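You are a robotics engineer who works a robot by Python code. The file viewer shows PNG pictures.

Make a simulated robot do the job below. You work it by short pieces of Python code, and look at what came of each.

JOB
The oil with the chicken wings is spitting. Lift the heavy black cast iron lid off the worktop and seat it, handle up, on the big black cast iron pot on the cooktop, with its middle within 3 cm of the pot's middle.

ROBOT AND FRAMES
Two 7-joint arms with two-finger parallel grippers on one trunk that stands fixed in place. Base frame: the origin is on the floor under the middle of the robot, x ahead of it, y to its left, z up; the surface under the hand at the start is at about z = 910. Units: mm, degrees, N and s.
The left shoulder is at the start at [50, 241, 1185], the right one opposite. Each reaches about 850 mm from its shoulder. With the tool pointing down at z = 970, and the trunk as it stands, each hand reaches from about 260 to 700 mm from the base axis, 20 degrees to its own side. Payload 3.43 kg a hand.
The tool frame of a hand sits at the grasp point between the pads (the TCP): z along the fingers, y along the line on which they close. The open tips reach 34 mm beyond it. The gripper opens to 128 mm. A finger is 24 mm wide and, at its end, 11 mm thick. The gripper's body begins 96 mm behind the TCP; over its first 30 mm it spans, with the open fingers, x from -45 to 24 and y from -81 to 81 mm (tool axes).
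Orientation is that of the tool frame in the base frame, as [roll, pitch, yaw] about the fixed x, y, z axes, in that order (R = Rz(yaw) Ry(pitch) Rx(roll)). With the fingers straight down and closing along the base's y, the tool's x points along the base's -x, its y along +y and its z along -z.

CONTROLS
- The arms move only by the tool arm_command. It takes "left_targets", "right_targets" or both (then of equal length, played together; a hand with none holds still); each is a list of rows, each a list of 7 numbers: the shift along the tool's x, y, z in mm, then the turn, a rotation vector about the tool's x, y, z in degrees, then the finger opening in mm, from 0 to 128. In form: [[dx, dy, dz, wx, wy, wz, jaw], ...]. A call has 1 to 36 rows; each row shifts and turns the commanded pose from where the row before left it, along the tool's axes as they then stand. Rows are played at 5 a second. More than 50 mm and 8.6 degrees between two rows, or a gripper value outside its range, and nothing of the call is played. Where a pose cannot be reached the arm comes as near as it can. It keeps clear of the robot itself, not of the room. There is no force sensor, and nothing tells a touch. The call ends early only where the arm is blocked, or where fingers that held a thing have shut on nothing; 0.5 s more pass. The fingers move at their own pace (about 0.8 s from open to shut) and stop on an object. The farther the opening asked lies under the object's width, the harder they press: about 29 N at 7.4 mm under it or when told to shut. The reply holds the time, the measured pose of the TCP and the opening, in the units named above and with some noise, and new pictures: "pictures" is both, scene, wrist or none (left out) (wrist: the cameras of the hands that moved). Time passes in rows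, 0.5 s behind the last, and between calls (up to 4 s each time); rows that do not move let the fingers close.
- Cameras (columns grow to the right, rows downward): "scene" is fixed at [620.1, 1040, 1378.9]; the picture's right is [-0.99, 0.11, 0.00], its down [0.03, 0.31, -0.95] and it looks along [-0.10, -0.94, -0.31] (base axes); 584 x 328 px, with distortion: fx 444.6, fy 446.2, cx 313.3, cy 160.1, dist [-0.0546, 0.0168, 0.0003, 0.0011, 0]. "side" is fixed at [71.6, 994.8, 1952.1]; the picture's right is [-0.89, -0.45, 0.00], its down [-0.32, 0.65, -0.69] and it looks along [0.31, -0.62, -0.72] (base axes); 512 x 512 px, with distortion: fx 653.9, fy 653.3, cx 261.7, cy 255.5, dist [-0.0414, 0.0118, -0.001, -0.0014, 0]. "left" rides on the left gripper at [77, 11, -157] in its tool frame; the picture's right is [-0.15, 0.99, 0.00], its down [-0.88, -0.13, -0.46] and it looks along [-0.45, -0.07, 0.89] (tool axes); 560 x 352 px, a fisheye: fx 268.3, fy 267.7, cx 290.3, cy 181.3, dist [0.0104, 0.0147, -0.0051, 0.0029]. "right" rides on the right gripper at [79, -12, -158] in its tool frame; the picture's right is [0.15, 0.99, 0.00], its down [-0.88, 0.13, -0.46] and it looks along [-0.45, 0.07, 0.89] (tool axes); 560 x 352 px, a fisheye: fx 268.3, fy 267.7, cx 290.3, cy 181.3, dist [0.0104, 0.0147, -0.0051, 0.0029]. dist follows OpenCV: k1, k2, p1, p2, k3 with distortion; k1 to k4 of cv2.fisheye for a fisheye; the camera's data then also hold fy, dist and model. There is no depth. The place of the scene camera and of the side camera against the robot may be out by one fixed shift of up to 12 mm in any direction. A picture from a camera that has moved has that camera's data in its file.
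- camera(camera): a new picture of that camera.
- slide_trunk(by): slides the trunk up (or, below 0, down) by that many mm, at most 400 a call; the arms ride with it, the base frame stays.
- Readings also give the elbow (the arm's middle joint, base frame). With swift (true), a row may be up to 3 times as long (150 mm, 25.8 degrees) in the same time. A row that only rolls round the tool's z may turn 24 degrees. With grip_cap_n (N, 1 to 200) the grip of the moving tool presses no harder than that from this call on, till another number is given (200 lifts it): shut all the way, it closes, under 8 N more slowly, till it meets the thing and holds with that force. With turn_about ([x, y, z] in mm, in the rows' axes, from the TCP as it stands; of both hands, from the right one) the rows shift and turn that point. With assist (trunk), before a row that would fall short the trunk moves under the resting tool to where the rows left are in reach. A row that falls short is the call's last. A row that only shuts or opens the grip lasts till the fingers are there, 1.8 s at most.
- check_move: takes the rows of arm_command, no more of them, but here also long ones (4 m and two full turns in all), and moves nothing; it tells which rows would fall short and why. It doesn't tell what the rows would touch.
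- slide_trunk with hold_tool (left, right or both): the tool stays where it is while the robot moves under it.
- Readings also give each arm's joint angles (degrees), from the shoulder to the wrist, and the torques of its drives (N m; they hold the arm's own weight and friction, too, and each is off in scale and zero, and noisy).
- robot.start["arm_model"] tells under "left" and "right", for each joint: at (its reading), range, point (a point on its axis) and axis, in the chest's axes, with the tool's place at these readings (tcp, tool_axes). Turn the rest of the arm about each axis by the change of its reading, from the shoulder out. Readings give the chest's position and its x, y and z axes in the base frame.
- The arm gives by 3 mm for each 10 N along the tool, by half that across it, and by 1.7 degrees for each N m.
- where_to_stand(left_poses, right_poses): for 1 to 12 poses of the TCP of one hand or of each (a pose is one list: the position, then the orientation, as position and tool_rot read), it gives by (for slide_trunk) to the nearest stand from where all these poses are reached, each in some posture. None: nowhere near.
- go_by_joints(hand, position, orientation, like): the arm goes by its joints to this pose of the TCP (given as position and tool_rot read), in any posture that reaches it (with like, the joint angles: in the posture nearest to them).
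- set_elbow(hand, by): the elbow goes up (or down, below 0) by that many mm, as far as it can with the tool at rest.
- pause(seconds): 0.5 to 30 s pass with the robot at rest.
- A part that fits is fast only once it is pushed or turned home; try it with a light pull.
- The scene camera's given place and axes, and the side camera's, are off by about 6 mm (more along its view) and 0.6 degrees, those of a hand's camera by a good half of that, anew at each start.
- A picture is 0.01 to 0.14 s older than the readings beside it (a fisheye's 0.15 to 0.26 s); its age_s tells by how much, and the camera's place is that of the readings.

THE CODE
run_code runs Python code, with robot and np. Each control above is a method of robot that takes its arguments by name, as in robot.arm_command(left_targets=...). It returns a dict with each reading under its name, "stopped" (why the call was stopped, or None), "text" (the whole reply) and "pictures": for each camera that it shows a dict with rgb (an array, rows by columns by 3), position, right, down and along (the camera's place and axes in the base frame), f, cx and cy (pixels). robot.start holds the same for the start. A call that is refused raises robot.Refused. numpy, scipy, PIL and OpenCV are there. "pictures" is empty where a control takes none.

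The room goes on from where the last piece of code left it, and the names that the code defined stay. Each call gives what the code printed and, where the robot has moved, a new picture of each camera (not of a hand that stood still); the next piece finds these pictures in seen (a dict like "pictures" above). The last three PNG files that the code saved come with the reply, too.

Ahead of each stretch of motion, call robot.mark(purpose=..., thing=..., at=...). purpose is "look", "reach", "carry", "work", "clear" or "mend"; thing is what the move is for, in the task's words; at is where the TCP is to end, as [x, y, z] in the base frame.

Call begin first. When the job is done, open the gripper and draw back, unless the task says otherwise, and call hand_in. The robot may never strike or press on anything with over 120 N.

Request:
begin()

```text
The code runs in /workdir/runs/start0.
clock: 0.0
left_position: [282.1, 242.3, 1213.3]
left_tool_rot: [180.0, 0.0, 180.0]
left_width: 128.1
left_joint angles: [-4.8, 131.8, 44.9, 117.4, -36.0, 96.2, -130.1]
left_joint torques: [4.73, 4.71, 2.3, -5.46, 0.01, 0.03, 0.0]
left_elbow: [81.3, 461.5, 1400.8]
right_position: [370.9, -19.9, 1251.1]
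right_tool_rot: [-180.0, 0.0, -180.0]
right_width: 128.0
right_joint angles: [124.6, 11.6, -77.8, 79.8, -57.5, 112.2, -101.5]
right_joint torques: [8.28, 2.16, 6.73, -4.18, 0.09, -0.02, 0.01]
right_elbow: [302.3, -282.4, 1361.8]
trunk travel left (down, up): [-356.0, 45.0]
chest position: [-1.3, -1.3, 1184.8]
chest axes: [[1.0, -0.0002, 0.0], [0.0002, 1.0, 0.0], [0.0, 0.0, 1.0]]
at 0 s; pictures: scene, right, left, side
```

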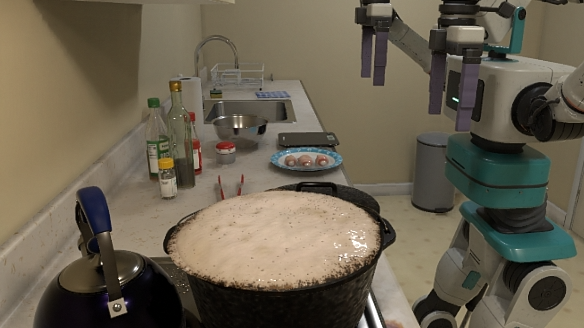

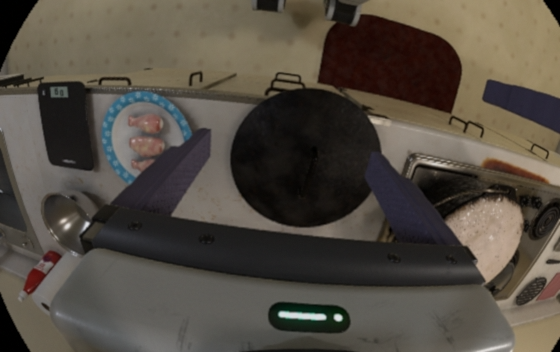

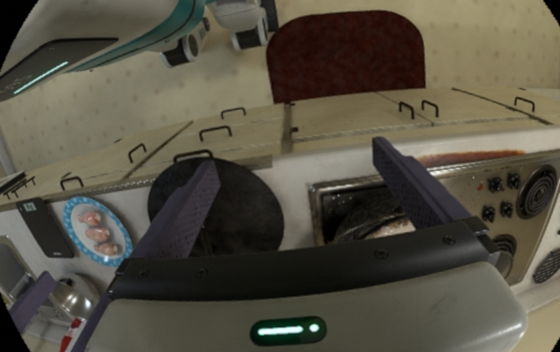

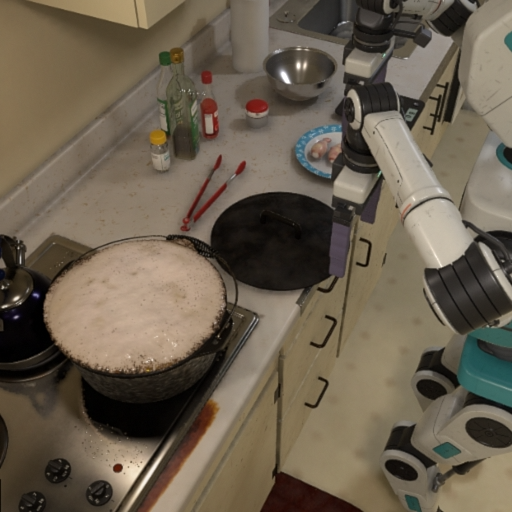

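```python
import cv2, json
from PIL import Image
S=robot.start
print(S.keys())
for k,v in S['pictures'].items():
    print(k,{kk:(vv if kk!='rgb' else vv.shape) for kk,vv in v.items()})
print(json.dumps(S['arm_model'],default=lambda o:np.array(o).tolist()))
def crop(p,box,sc,name,gain=1,gamma=1):
    im=p['rgb'] if isinstance(p,dict) else p
    x0,y0,x1,y1=box
    c=im[y0:y1,x0:x1].astype(np.float32)/255
    c=np.clip(c*gain,0,1)**gamma
    c=cv2.resize(c,None,fx=sc,fy=sc,interpolation=cv2.INTER_CUBIC)
    Image.fromarray((np.clip(c,0,1)*255).astype(np.uint8)).save(name)
P0=S['pictures']
crop(P0['scene'],(140,150,420,328),4,'a.png',gamma=0.6)
crop(P0['side'],(20,170,370,440),3,'b.png',gamma=0.6)
crop(P0['right'],(210,70,400,240),5,'c.png',gamma=0.5)
```

```text
dict_keys(['stopped', 'text', 'clock', 'left_position', 'left_tool_rot', 'left_width', 'left_joint angles', 'left_joint torques', 'left_elbow', 'right_position', 'right_tool_rot', 'right_width', 'right_joint angles', 'right_joint torques', 'right_elbow', 'trunk travel left (down, up)', 'chest position', 'chest axes', 'pictures', 'arm_model'])
scene {'position': array([ 620.1, 1040. , 1378.9]), 'right': array([-0.9941,  0.1088,  0.    ]), 'down': array([ 0.0341,  0.3118, -0.9495]), 'along': array([-0.1033, -0.9439, -0.3137]), 'f': 444.6, 'cx': 313.3, 'cy': 160.1, 'fy': 446.2, 'dist': array([-0.0546,  0.0168,  0.0003,  0.0011,  0.    ]), 'model': 'radial', 'age_s': 0.068, 'rgb': (328, 584, 3)}
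right {'position': array([ 293.2,  -30.5, 1407.8]), 'right': array([-0.1455,  0.9894,  0.0016]), 'down': array([0.8806, 0.1288, 0.456 ]), 'along': array([ 0.4509,  0.0677, -0.89  ]), 'f': 268.3, 'cx': 290.3, 'cy': 181.3, 'fy': 267.7, 'dist': array([ 0.0104,  0.0147, -0.0051,  0.0029]), 'model': 'fisheye', 'age_s': 0.241, 'rgb': (352, 560, 3)}
left {'position': array([ 206.1,  254.6, 1370.6]), 'right': array([ 1.464e-01,  9.892e-01, -7.000e-04]), 'down': array([ 0.8806, -0.13  ,  0.4557]), 'along': array([ 0.4507, -0.0673, -0.8902]), 'f': 268.3, 'cx': 290.3, 'cy': 181.3, 'fy': 267.7, 'dist': array([ 0.0104,  0.0147, -0.0051,  0.0029]), 'model': 'fisheye', 'age_s': 0.207, 'rgb': (352, 560, 3)}
side {'position': array([  71.6,  994.8, 1952.1]), 'right': array([-0.8943, -0.4474,  0.    ]), 'down': array([-0.3227,  0.645 , -0.6927]), 'along': array([ 0.31  , -0.6195, -0.7212]), 'f': 653.9, 'cx': 261.7, 'cy': 255.5, 'fy': 653.3, 'dist': array([-0.0414,  0.0118, -0.001 , -0.0014,  0.    ]), 'model': 'radial', 'age_s': 0.079, 'rgb': (512, 512, 3)}
{"left": {"at": [-4.79, 131.84, 44.91, 117.36, -36.05, 96.15, -130.09], "range": [[-66.0, 170.0], [-23.0, 147.0], [-147.0, 147.0], [2.0, 144.0], [-164.0, 164.0], [-115.0, 115.0], [-172.0, 172.0]], "point": [[50.0, 176.8, 0.0], [50.0, 241.2, 0.0], [55.2, 310.4, 61.8], [82.3, 462.7, 215.4], [151.6, 398.6, 241.8], [282.2, 243.4, 263.7], [282.2, 243.4, 208.7]], "axis": [[0.0, -1.0, 0.0], [0.9965, 0.0, -0.0836], [-0.0558, -0.745, -0.6648], [0.6594, 0.4725, -0.5848], [-0.6402, 0.7607, -0.1074], [0.7651, 0.644, 0.0003], [-0.0004, -0.0001, 1.0]], "slides": [false, false, false, false, false, false, false], "tcp": [282.3, 243.4, 27.7], "tool_axes": [[-1.0, 0.0, -0.0004], [0.0, 1.0, 0.0001], [0.0004, 0.0001, -1.0]]}, "right": {"at": [124.61, 11.62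, -77.84, 79.81, -57.54, 112.19, -101.49], "range": [[-66.0, 170.0], [-23.0, 147.0], [-147.0, 147.0], [2.0, 144.0], [-164.0, 164.0], [-115.0, 115.0], [-172.0, 172.0]], "point": [[50.0, -176.7, 0.0], [50.0, -241.1, 0.0], [125.0, -259.9, 51.7], [300.7, -284.5, 178.2], [334.2, -204.8, 224.5], [371.8, -19.8, 301.9], [371.8, -19.7, 246.9]], "axis": [[0.0, -1.0, 0.0], [0.568, 0.0, -0.823], [0.8061, -0.2015, 0.5564], [-0.5902, -0.2063, 0.7804], [0.1844, 0.9068, 0.3791], [-0.9799, 0.1995, -0.0006], [0.0009, 0.0014, -1.0]], "slides": [false, false, false, false, false, false, false], "tcp": [372.0, -19.4, 65.9], "tool_axes": [[-1.0, 0.0004, -0.0009], [0.0004, 1.0, 0.0014], [0.0009, 0.0014, -1.0]]}}
at 0 s; pictures: a.png, b.png, c.png
```

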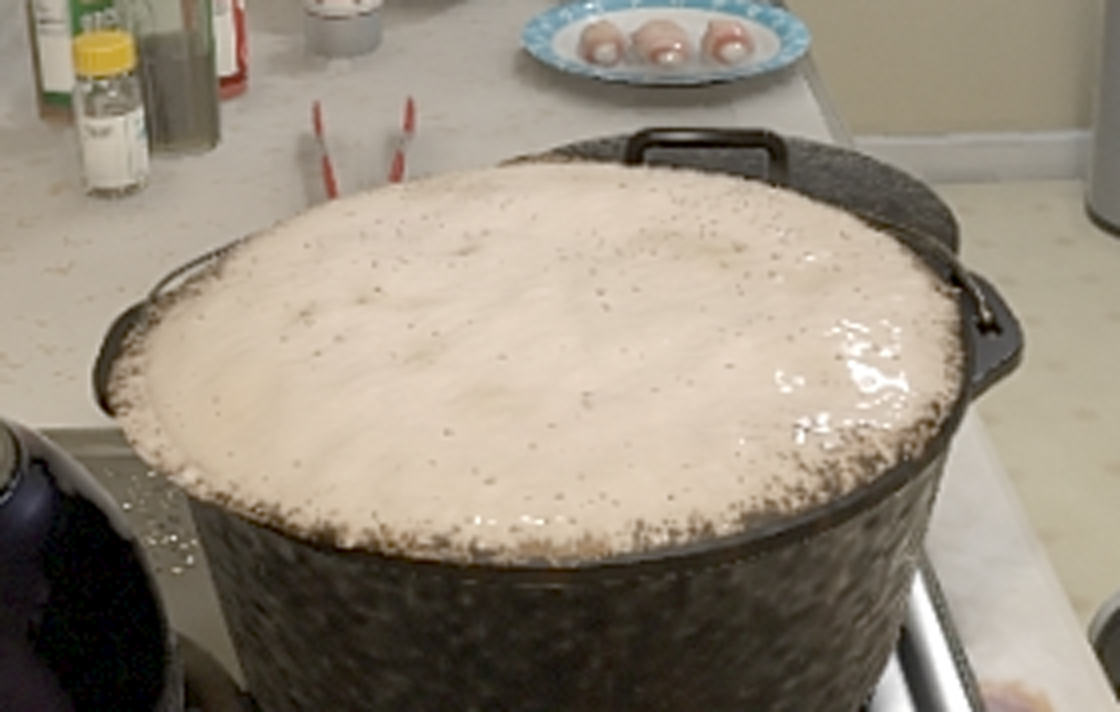

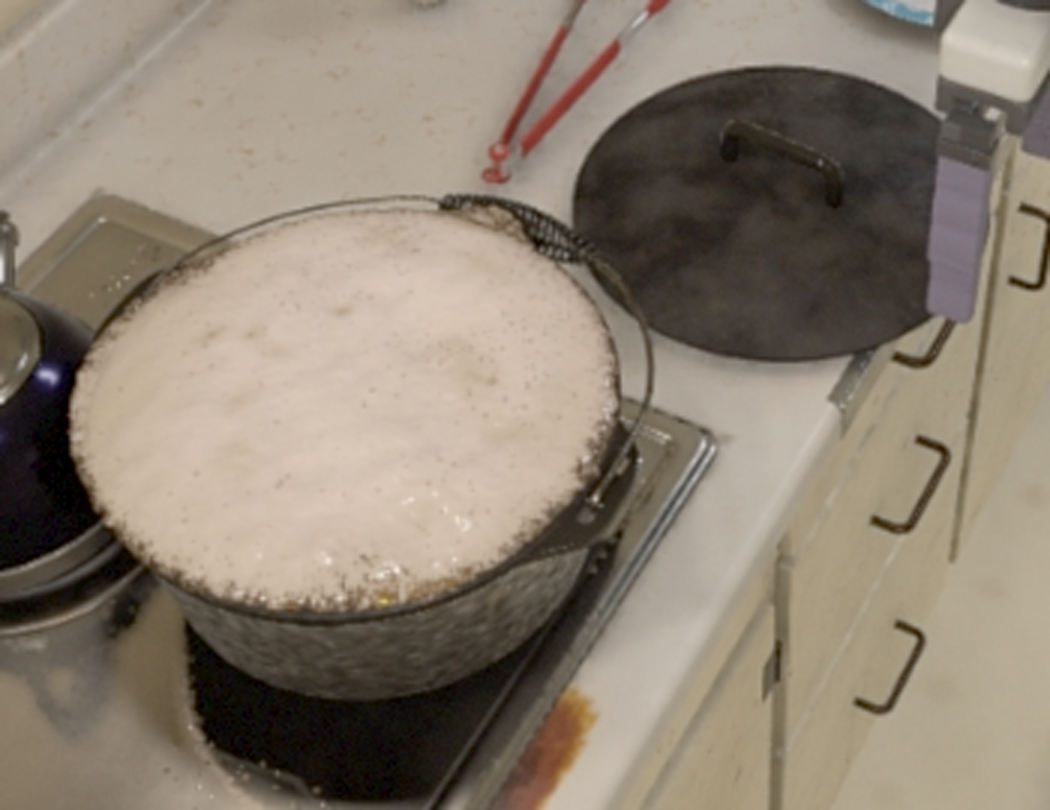

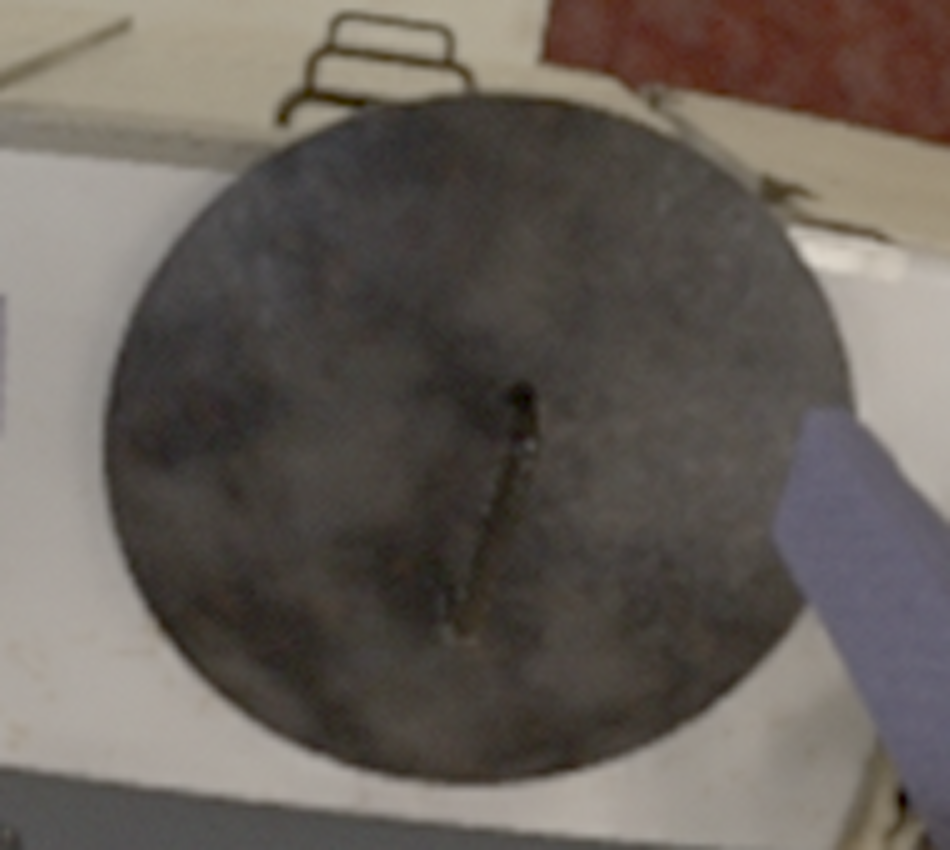

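```python
from scipy.optimize import least_squares
from scipy.spatial.transform import Rotation as Rot
def KD(p):
    return np.array([[p['f'],0,p['cx']],[0,p.get('fy',p['f']),p['cy']],[0,0,1.]]),np.array(p['dist'],float)
def Rc(p):
    M=np.array([p['right'],p['down'],p['along']],float)
    u,s,v=np.linalg.svd(M); return u@v
def proj(p,X):
    X=np.atleast_2d(np.array(X,float))
    Xc=(X-p['position'])@Rc(p).T
    K,D=KD(p)
    if p['model']=='fisheye':
        uv,_=cv2.fisheye.projectPoints(Xc.reshape(-1,1,3),np.zeros(3),np.zeros(3),K,D)
    else:
        uv,_=cv2.projectPoints(Xc.reshape(-1,1,3),np.zeros(3),np.zeros(3),K,D)
    return uv.reshape(-1,2)
def ray(p,uv):
    uv=np.array(uv,float).reshape(-1,1,2)
    K,D=KD(p)
    if p['model']=='fisheye': n=cv2.fisheye.undistortPoints(uv,K,D)
    else: n=cv2.undistortPoints(uv,K,D)
    n=n.reshape(-1,2)
    d=np.c_[n,np.ones(len(n))]@Rc(p)
    return d/np.linalg.norm(d,axis=1,keepdims=True)
def onz(p,uv,z):
    d=ray(p,uv); t=(z-p['position'][2])/d[:,2]
    return p['position']+d*t[:,None]
def tri(obs):
    A=np.zeros((3,3));b=np.zeros(3)
    for p,uv in obs:
        d=ray(p,uv)[0];M=np.eye(3)-np.outer(d,d);A+=M;b+=M@p['position']
    X=np.linalg.solve(A,b)
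    return X,[np.round(proj(p,X)[0]-uv,1) for p,uv in obs]
def avg(cam,n=6):
    L=[robot.camera(camera=cam)['pictures'][cam] for i in range(n)]
    p=dict(L[-1]); p['rgb']=np.mean([l['rgb'].astype(float) for l in L],0)
    for k in ['position','right','down','along']: p[k]=np.mean([l[k] for l in L],0)
    return p
r=robot.camera(camera='side'); print(r['text'])
A0={c:avg(c,4) for c in ['scene','side','left','right']}
r=robot.camera(camera='side'); print(r['text'])
crop(A0['scene'],(250,160,400,230),8,'a.png',gamma=0.6)
crop(A0['side'],(200,180,350,300),7,'b.png',gamma=0.55)
crop(A0['left'],(130,130,440,280),4,'c.png',gamma=0.5)
```

```text
taken
taken
at 0 s; pictures: a.png, b.png, c.png
```

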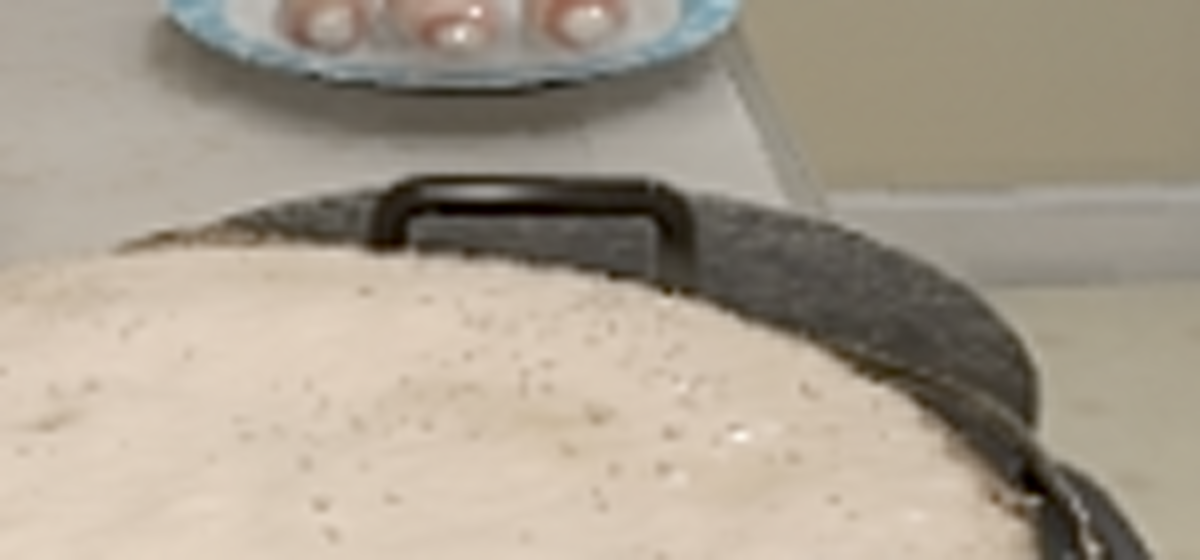

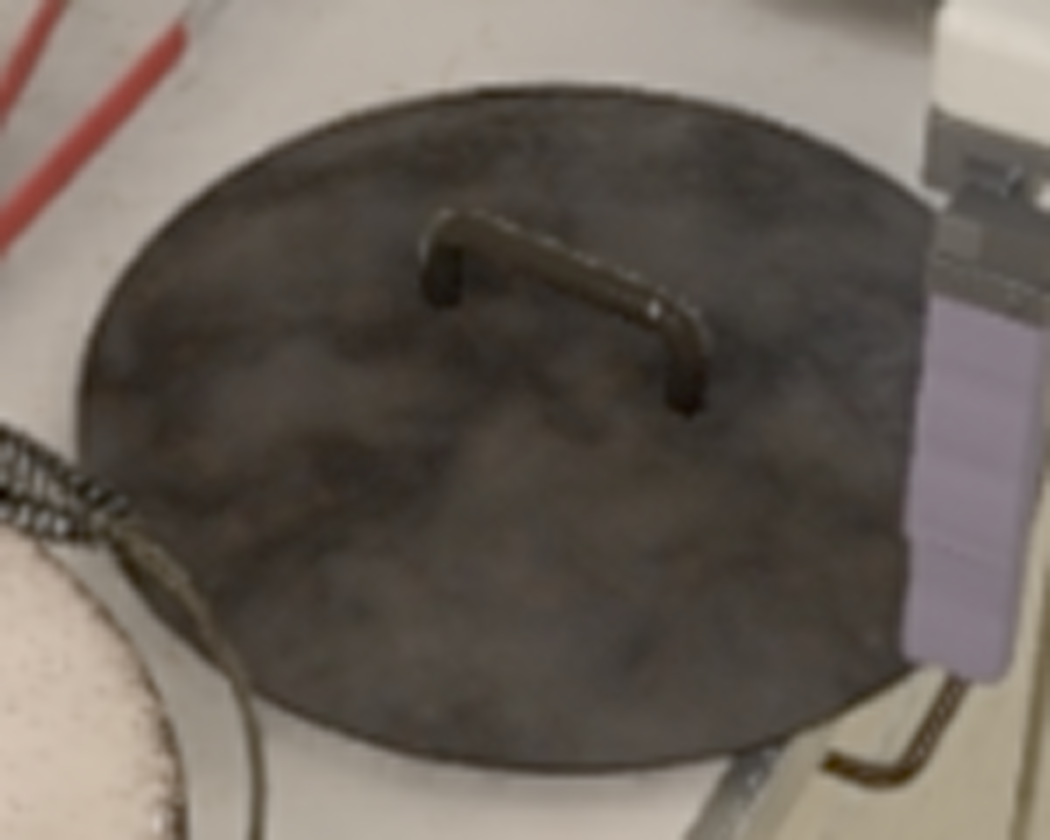

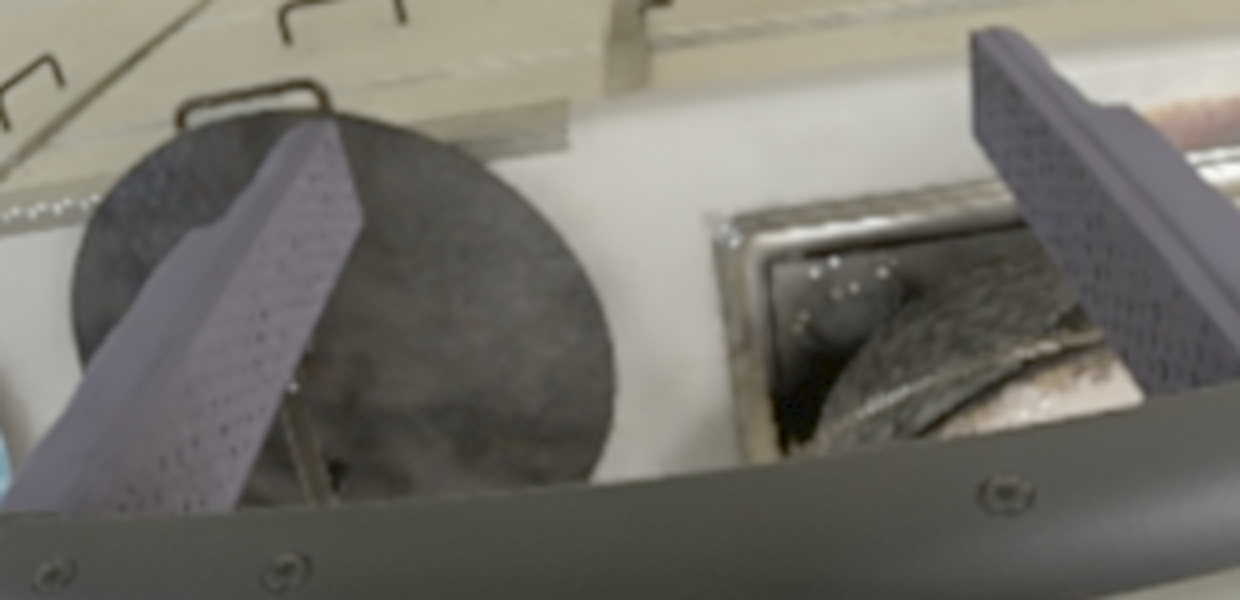

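```python
def uc(pts,box,sc): return (np.array(pts,float)+0.5)/sc-0.5+np.array(box[:2])
from scipy.ndimage import map_coordinates, gaussian_filter
def circ(c,r,n=90,a=None):
    a=np.linspace(0,2*np.pi,n,endpoint=False) if a is None else a
    return np.c_[c[0]+r*np.cos(a),c[1]+r*np.sin(a),np.full(len(a),c[2])]
lid={'side':uc([(78,420),(105,305),(200,190),(350,115),(560,83),(750,112),(900,185),(900,682),(760,748),(570,774),(400,752),(290,712)],(200,180),7),
'right':uc([(104,450),(130,320),(200,208),(320,125),(500,93),(650,125),(780,225),(845,370),(780,632),(660,738),(480,785),(300,745),(160,620)],(210,70),5),
'left':uc([(72,300),(90,218),(150,148),(260,111),(400,130),(500,178),(580,270),(616,380),(600,465)],(130,130),4),
'scene':uc([(1040,400),(1000,322),(900,250),(800,210),(720,192),(350,188),(270,203)],(250,160),8)}
for z in (912,918,925):
  for k,v in lid.items():
    X=onz(A0[k],v,z)
    f=least_squares(lambda q:np.hypot(X[:,0]-q[0],X[:,1]-q[1])-q[2],[480,30,150])
    print(z,k,f.x.round(1),np.abs(f.fun).max().round(1))
sc,sd,lf,rt=A0['scene'],A0['side'],A0['left'],A0['right']
print('near foot',tri([(sd,uc((686,400),(200,180),7)),(rt,uc((521,395),(210,70),5))]))
print('near corner',tri([(sd,uc((680,325),(200,180),7)),(rt,uc((523,440),(210,70),5)),(sc,uc((668,203),(250,160),8))]))
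print('far corner',tri([(sd,uc((448,228),(200,180),7)),(rt,uc((458,630),(210,70),5)),(sc,uc((400,200),(250,160),8))]))
crop(A0['right'],(400,150,560,300),6,'a.png',gamma=0.55)
crop(A0['side'],(30,220,260,420),5,'b.png',gamma=0.55)
crop(A0['scene'],(150,175,410,328),5,'c.png',gamma=0.55)
```

```text
912 side [507.2  31.2 158.3] 1.4
912 right [502.2  33.5 154.1] 1.4
912 left [516.6  36.6 156.2] 1.2
912 scene [503.7  -2.4 164.7] 2.2
918 side [504.7  36.7 157.4] 1.4
918 right [499.6  32.7 152.2] 1.4
918 left [512.6  39.4 154.2] 1.2
918 scene [505.2  11.  162.6] 2.2
925 side [501.8  43.2 156.3] 1.4
925 right [496.7  31.8 150.1] 1.4
925 left [507.8  42.7 151.8] 1.2
925 scene [506.9  26.7 160.1] 2.2
near foot (array([459.10169054,  38.61990192, 939.35144354]), [array([1. , 0.6]), array([-0.1,  1.3])])
near corner (array([461.79614014,  38.58957806, 976.83889067]), [array([ 1.4, -1.4]), array([0.9, 1.2]), array([0. , 1.5])])
far corner (array([543.61933061,  29.55356897, 976.32743155]), [array([ 2.5, -1.3]), array([1. , 2.5]), array([-0.1,  2. ])])
at 0 s; pictures: a.png, b.png, c.png
```

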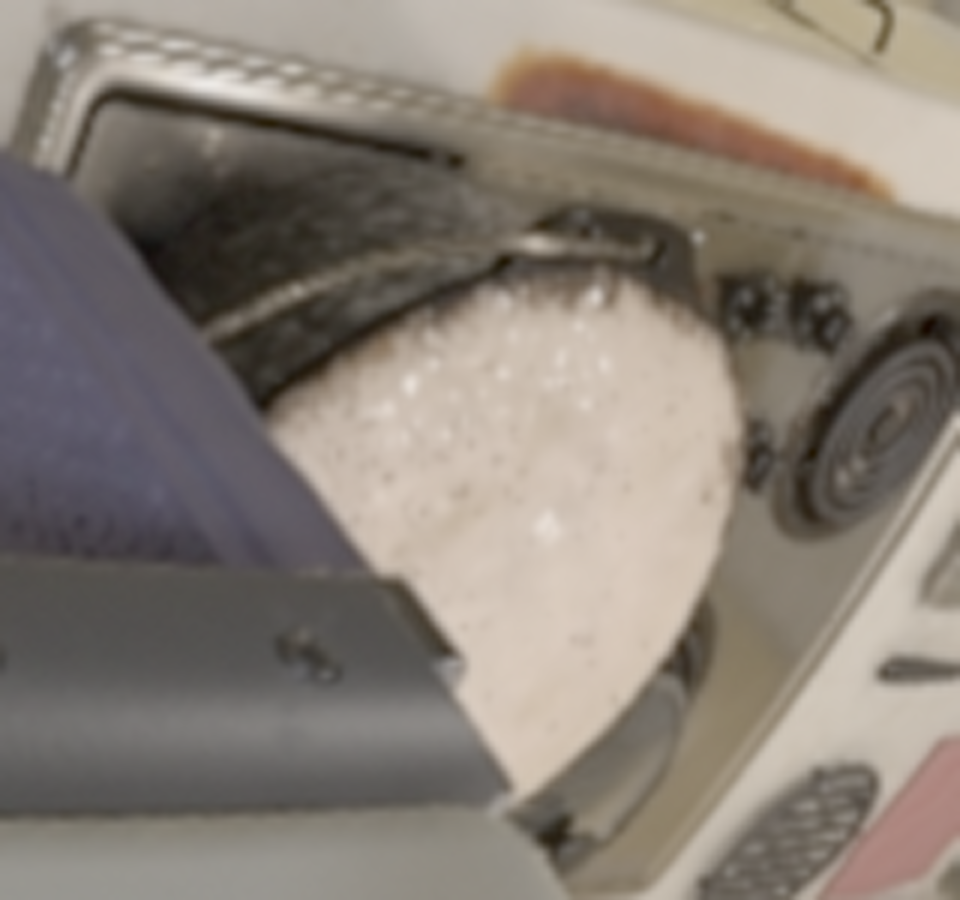

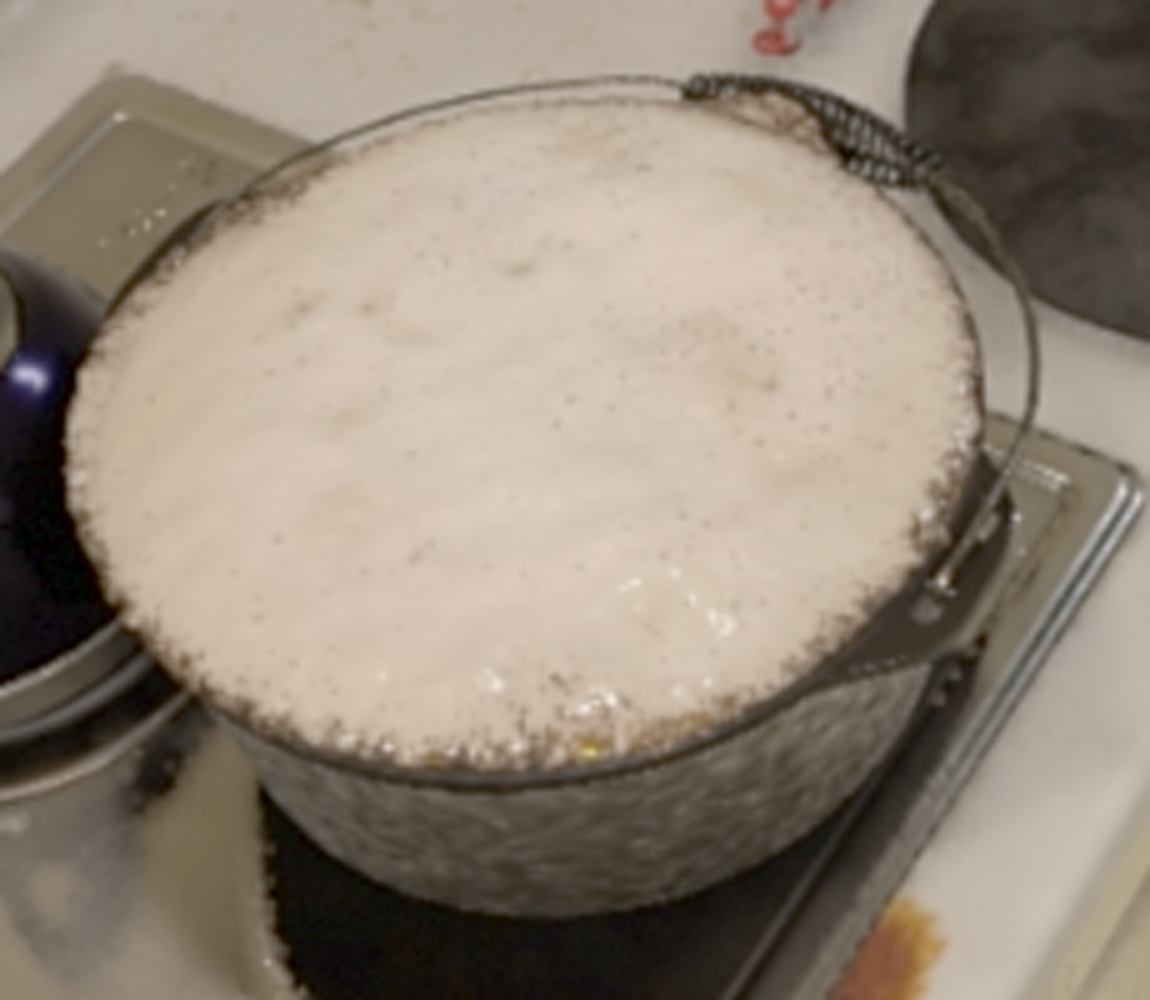

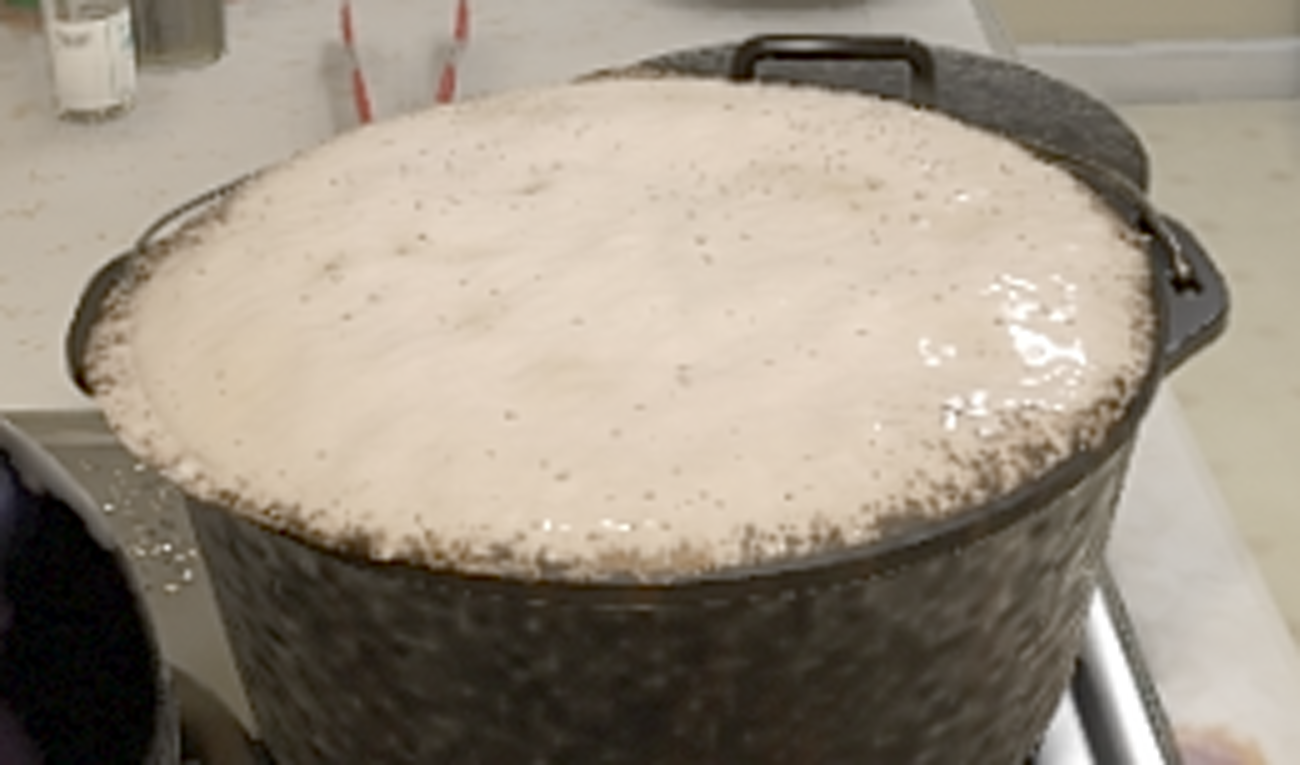

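```python
pot={'side':uc([(215,712),(300,757),(400,783),(500,792),(600,783),(700,752),(790,703),(984,400),(978,340),(945,262),(900,207)],(30,220),5),
'scene':uc([(300,545),(400,575),(520,596),(640,601),(760,592),(880,566),(1000,520),(1090,465),(1145,400),(1166,330)],(150,175),5),
'right':uc([(268,402),(330,358),(400,314),(480,272)],(400,150),6),
'left':uc([(915,432),(960,402),(1020,370)],(130,130),4)}
def cres(p,uv,c,r):
    C=proj(p,circ(c,r,720)); 
    T=np.roll(C,-1,0)-np.roll(C,1,0);T/=np.linalg.norm(T,axis=1,keepdims=True)
    out=[]
    for u in uv:
        i=np.argmin(((C-u)**2).sum(1)); d=u-C[i]; out.append(d[0]*T[i,1]-d[1]*T[i,0])
    return np.array(out)
f=least_squares(lambda q:np.concatenate([cres(A0[k],v,q[:3],q[3]) for k,v in pot.items()]),[600,400,1050,150],diff_step=1e-4)
print(f.x,f.fun.round(1))
potq=f.x
def overlay(p,box,sc_,name,curves,gamma=0.55,pts=()):
    crop(p,box,sc_,name,gamma=gamma)
    im=np.array(Image.open(name))
    cols=[(0,255,0),(255,0,0),(0,128,255),(255,255,0)]
    for i,C in enumerate(curves):
        uv=(proj(p,C)-np.array(box[:2])+0.5)*sc_-0.5
        for u in uv: cv2.circle(im,(int(round(u[0])),int(round(u[1]))),2,cols[i%4],-1)
    Image.fromarray(im).save(name)
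def toolR(rpy): return Rot.from_euler('xyz',rpy,degrees=True).as_matrix()
def tips(pos,rpy,w):
    R=toolR(rpy)
    return np.array([np.array(pos)+R@np.array([x,s*(w/2+t),34]) for s in(-1,1) for x in(-12,12) for t in (0,11)])
TL=tips(S['left_position'],S['left_tool_rot'],128);TR=tips(S['right_position'],S['right_tool_rot'],128)
overlay(sc,(150,0,584,328),3,'a.png',[circ(potq[:3],potq[3]),TL,TR,circ([503,37,920],154)])
overlay(sd,(20,90,440,440),3,'b.png',[circ(potq[:3],potq[3]),TL,TR,circ([503,37,920],154)])
overlay(rt,(0,50,560,330),2.6,'c.png',[circ(potq[:3],potq[3]),TL,TR,circ([503,37,920],154)])
```

```text
[ 601.20126557  420.07849588 1051.15582787  156.53981701] [-3.6 -3.1 -2.5 -2.6 -2.6 -1.8 -0.5  1.9  1.7  1.4  1.   0.9  1.7  1.6
  1.7  1.7  2.1  2.5  2.3  2.2  0.9 -3.4 -3.  -3.2 -4.2  0.5  0.9  1.3]
at 0 s; pictures: a.png, b.png, c.png
```

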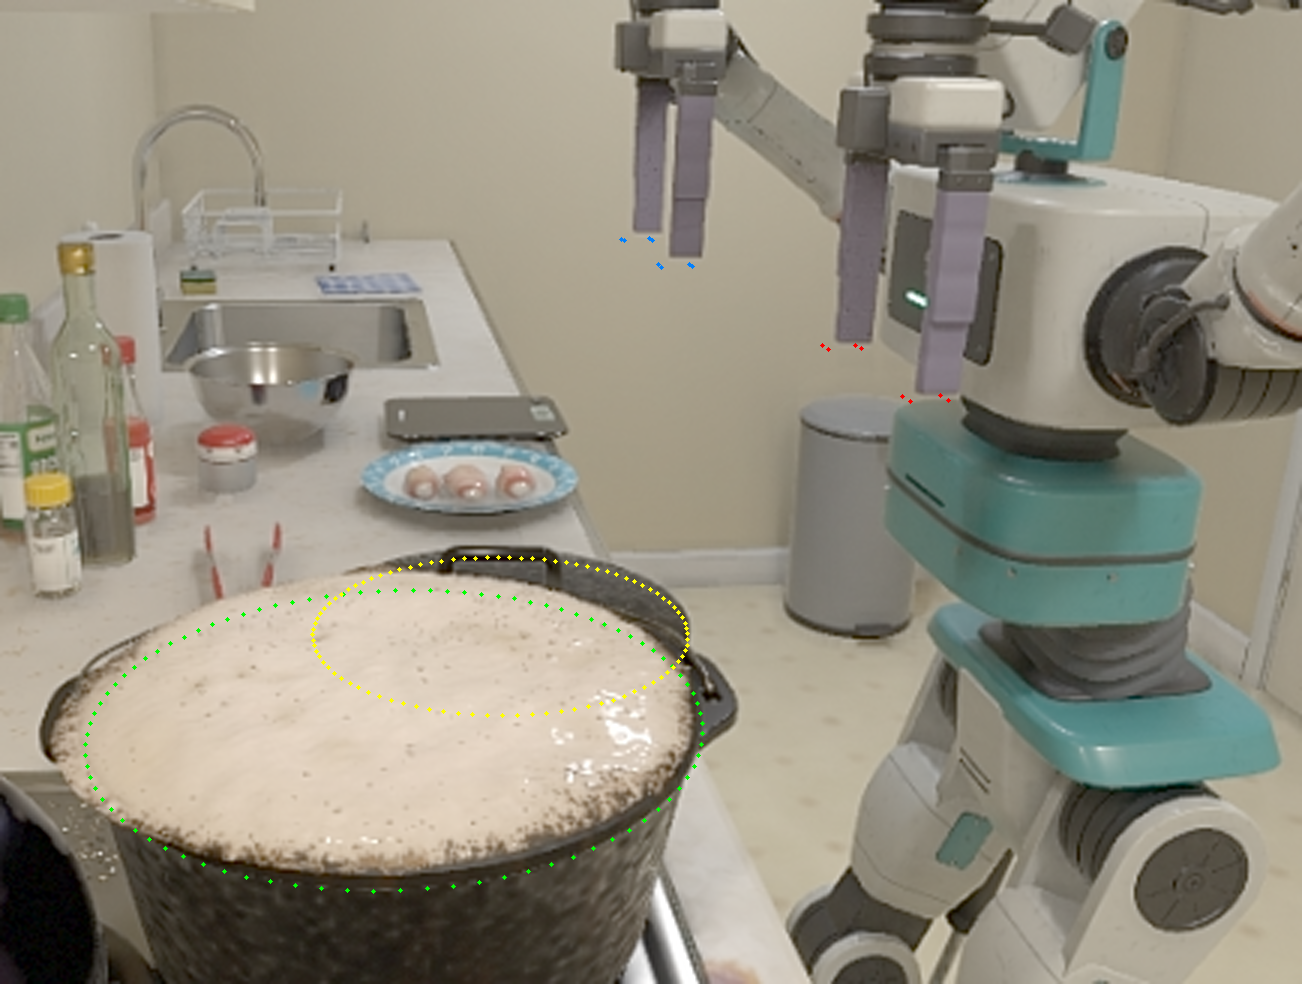

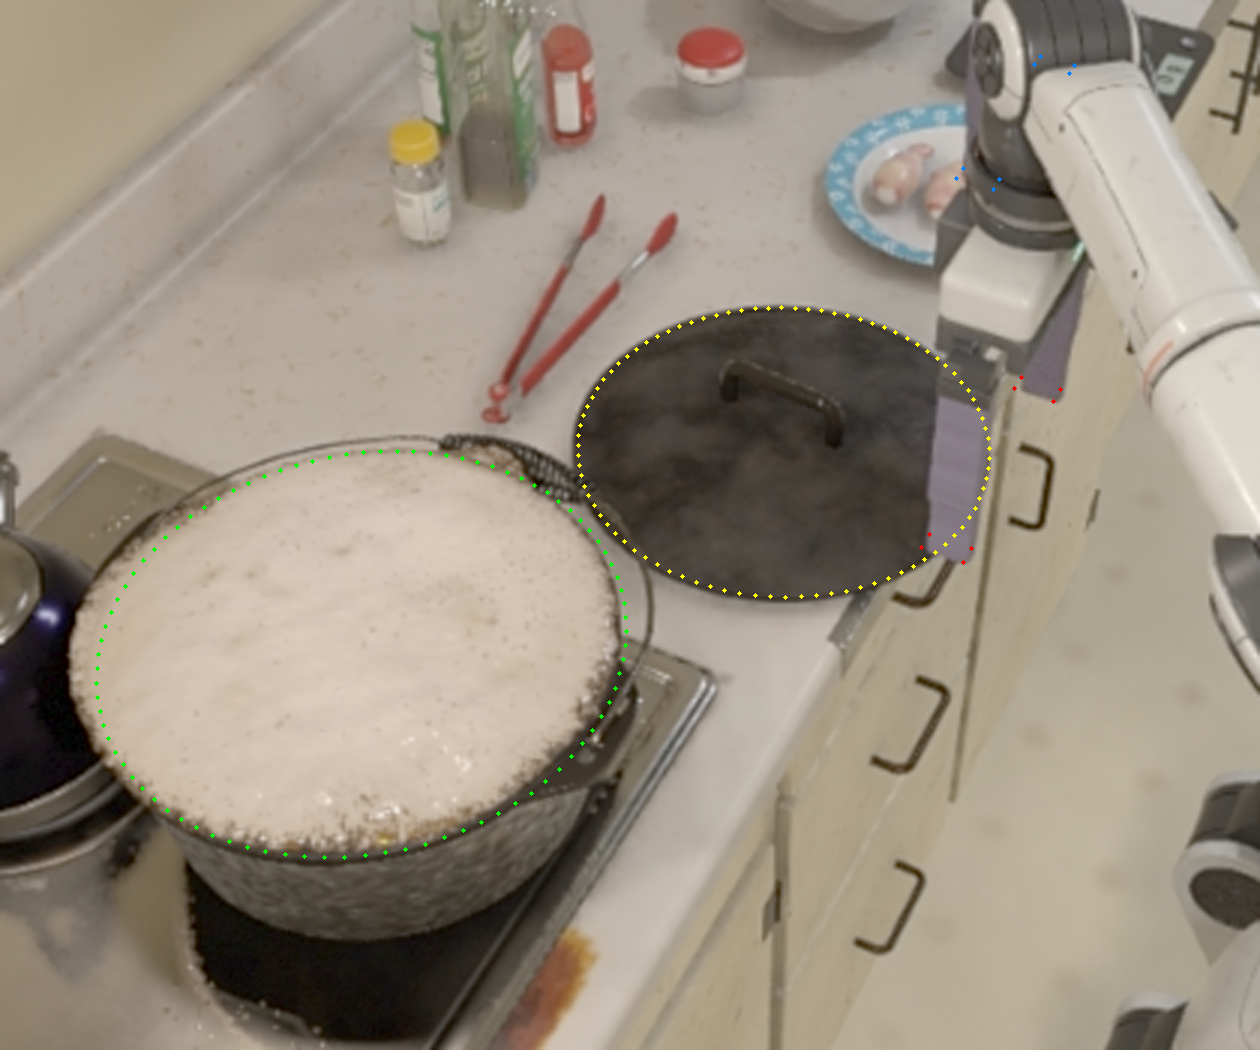

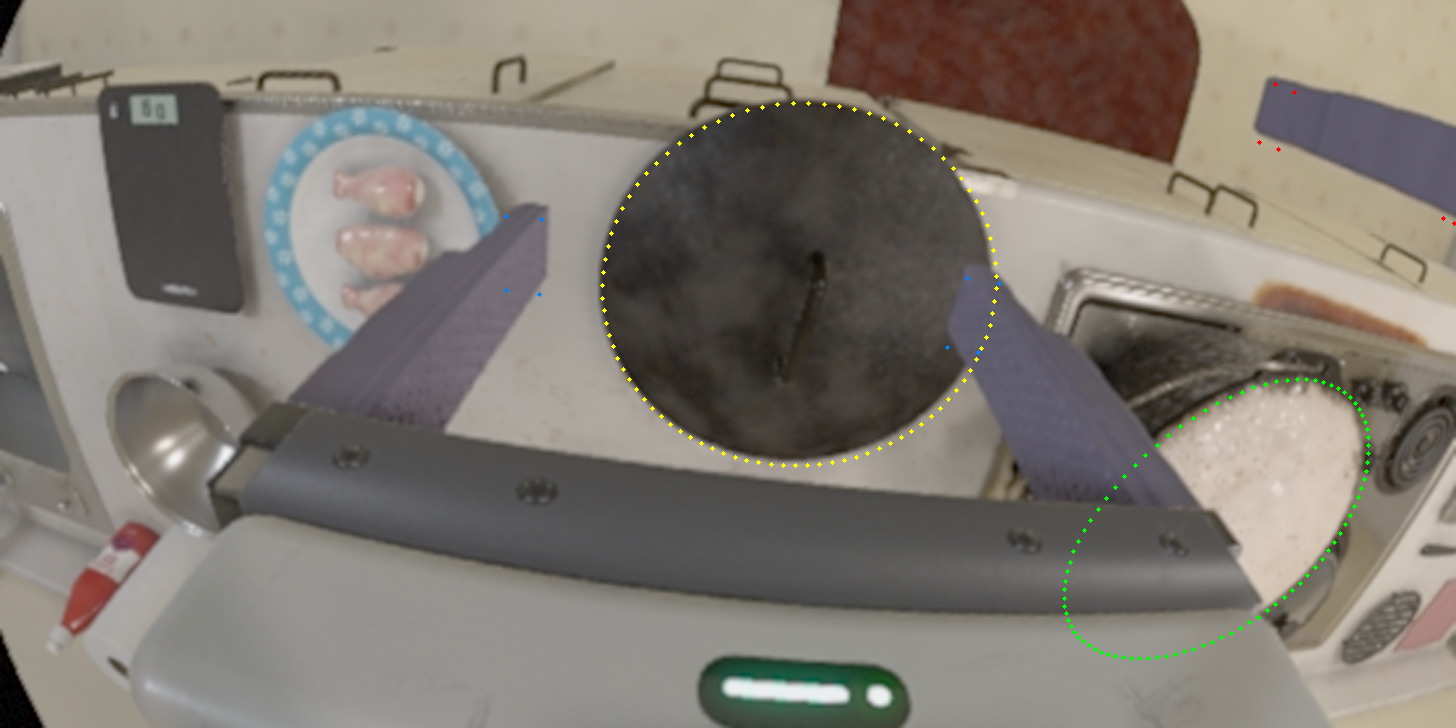

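```python
def tile(items,name,cols=3,sz=40,s=10,gamma=0.6):
    ims=[]
    for p,(u,v) in items:
        x0,y0=int(u-sz//2),int(v-sz//2)
        im=np.pad(p['rgb'],((sz,sz),(sz,sz),(0,0)))[y0+sz:y0+2*sz,x0+sz:x0+2*sz].astype(np.float32)/255
        im=(np.clip(cv2.resize(im**gamma,None,fx=s,fy=s,interpolation=cv2.INTER_CUBIC),0,1)*255).astype(np.uint8)
        for k in range(sz):
            if (x0+k)%5==0:
                x=int((k+.5)*s);cv2.line(im,(x,0),(x,8),(255,255,0),1);cv2.putText(im,str(x0+k),(x-12,20),0,0.38,(255,255,0),1)
                for j in range(sz):
                    if (y0+j)%5==0: cv2.circle(im,(x,int((j+.5)*s)),1,(0,255,0),-1)
            if (y0+k)%5==0:
                y=int((k+.5)*s);cv2.line(im,(0,y),(8,y),(255,255,0),1);cv2.putText(im,str(y0+k),(10,y+4),0,0.38,(255,255,0),1)
        ims.append(im)
    while len(ims)%cols: ims.append(np.zeros_like(ims[0]))
    Image.fromarray(np.vstack([np.hstack(ims[i:i+cols]) for i in range(0,len(ims),cols)])).save(name)
tile([(sc,(372,78)),(sc,(435,108)),(sc,(463,125)),(sd,(336,270)),(sd,(367,218)),(rt,(493,92))],'a.png')
tile([(rt,(203,142)),(rt,(374,165)),(lf,(212,172)),(lf,(380,150)),(lf,(48,283)),(lf,(100,300))],'b.png',sz=50,s=8)
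crop(lf,(0,60,560,352),2.6,'c.png',gamma=.6)
print(proj(lf,TR),proj(lf,TL))
```

```text
[[ 50.4707099  281.82220528]
 [ 46.09106391 281.26423973]
 [ 40.29102933 268.03348583]
 [ 36.03992516 267.66131258]
 [117.76394833 288.14309749]
 [125.30373732 288.58828752]
 [106.59359229 272.05443317]
 [114.15040412 272.29881488]] [[214.39621305 181.59053538]
 [202.29439435 183.29889964]
 [206.63757772 154.86375628]
 [194.15807183 157.00626502]
 [371.06908459 160.69894304]
 [384.07709483 159.0665002 ]
 [370.16598872 131.97795266]
 [383.74509365 130.50735735]]
at 0 s; pictures: a.png, b.png, c.png
```

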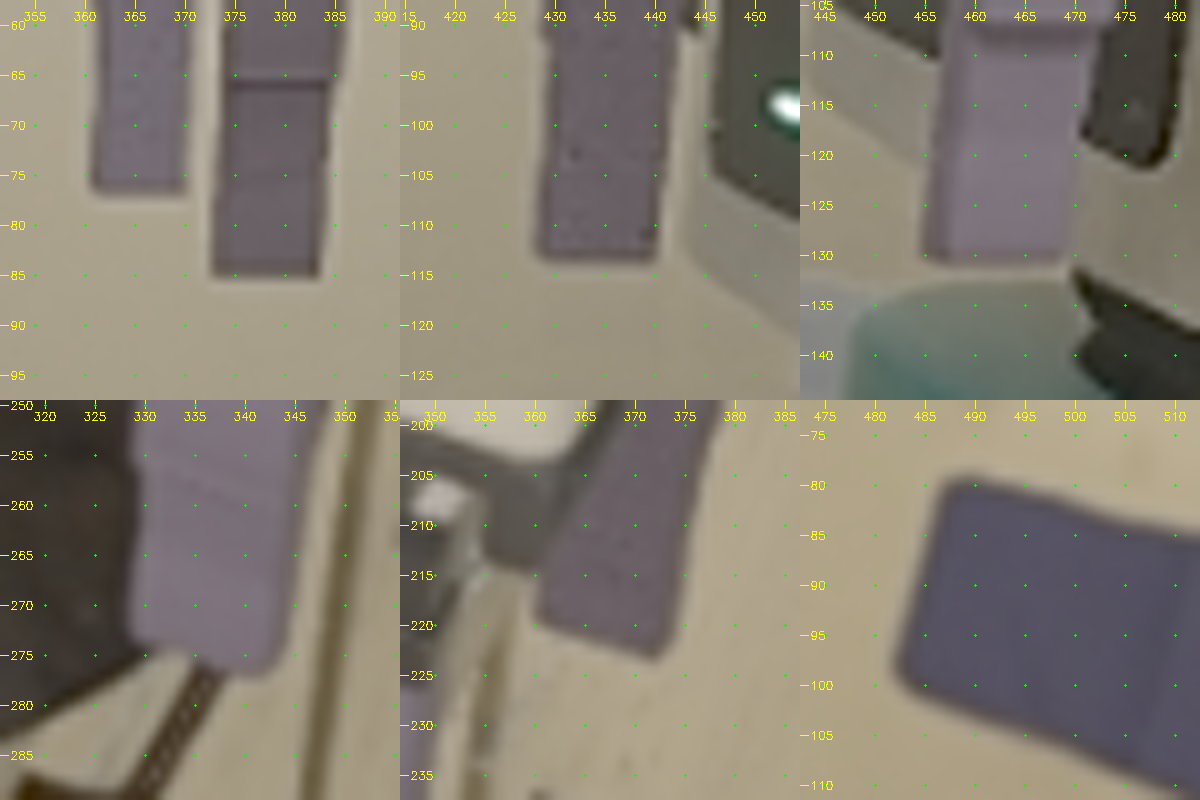

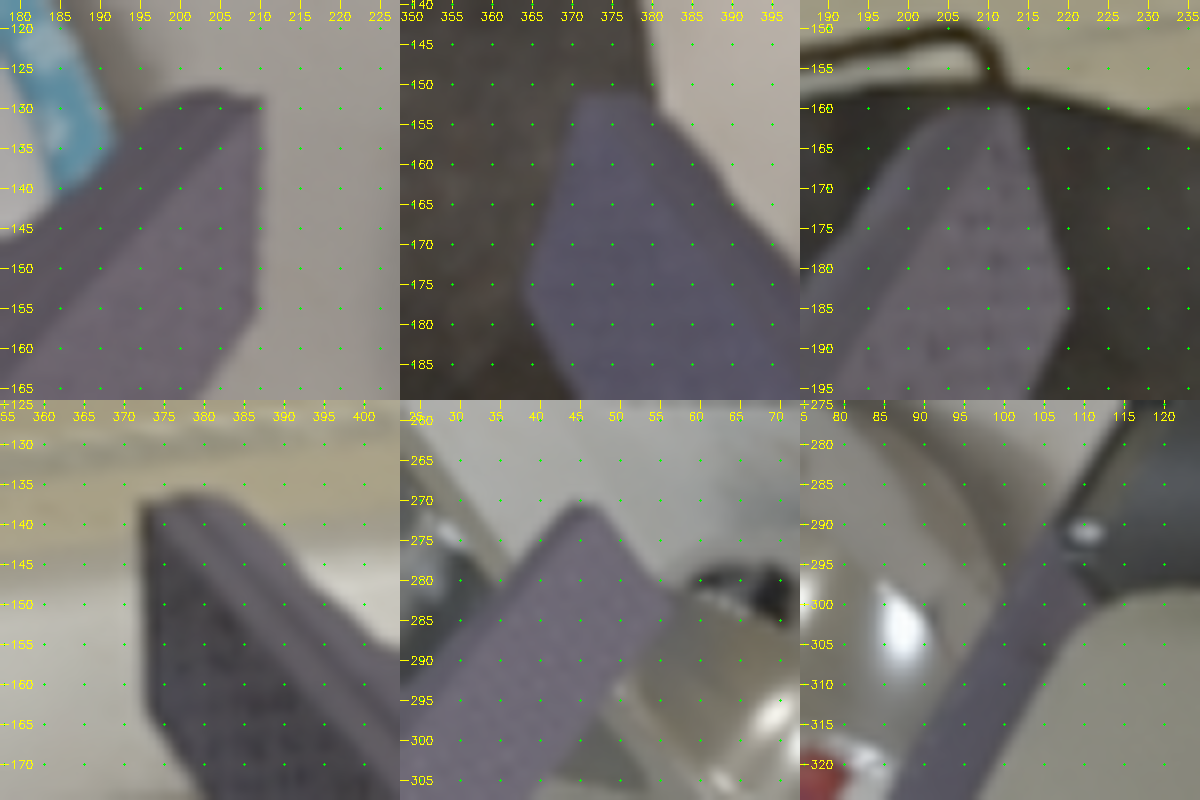

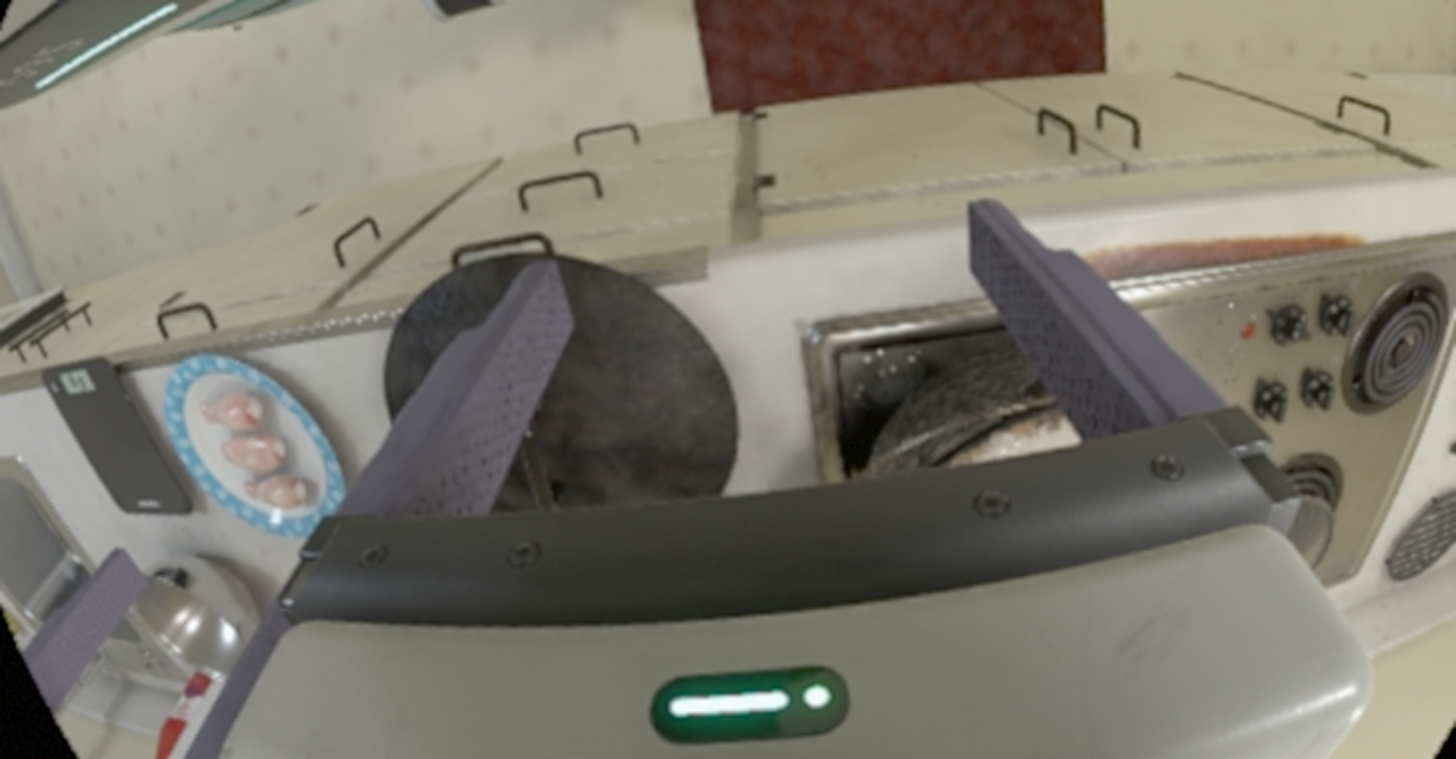

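```python
tile([(sd,(323,332)),(sd,(316,393)),(sd,(108,480)),(sd,(250,320)),(lf,(215,135)),(lf,(233,114)),(lf,(490,195)),(lf,(315,188)),(rt,(288,82)),(rt,(525,205)),(rt,(415,160)),(sd,(50,485))],'a.png',cols=4,sz=44,s=8)
tile([(sd,(232,168)),(sc,(231,182)),(sd,(158,140)),(sc,(166,165)),(sd,(257,108)),(sc,(226,148)),(sd,(408,112)),(sc,(330,139)),(rt,(59,93)),(lf,(30,207)),(sd,(172,58)),(sc,(165,93))],'b.png',cols=4,sz=44,s=8)
tile([(sd,(215,338)),(sc,(386,230)),(rt,(503,192)),(sd,(365,252)),(rt,(196,78)),(lf,(137,153)),(sd,(302,303)),(lf,(272,162)),(rt,(385,120))],'c.png',cols=3,sz=44,s=8)
```

```text
at 0 s; pictures: a.png, b.png, c.png
```

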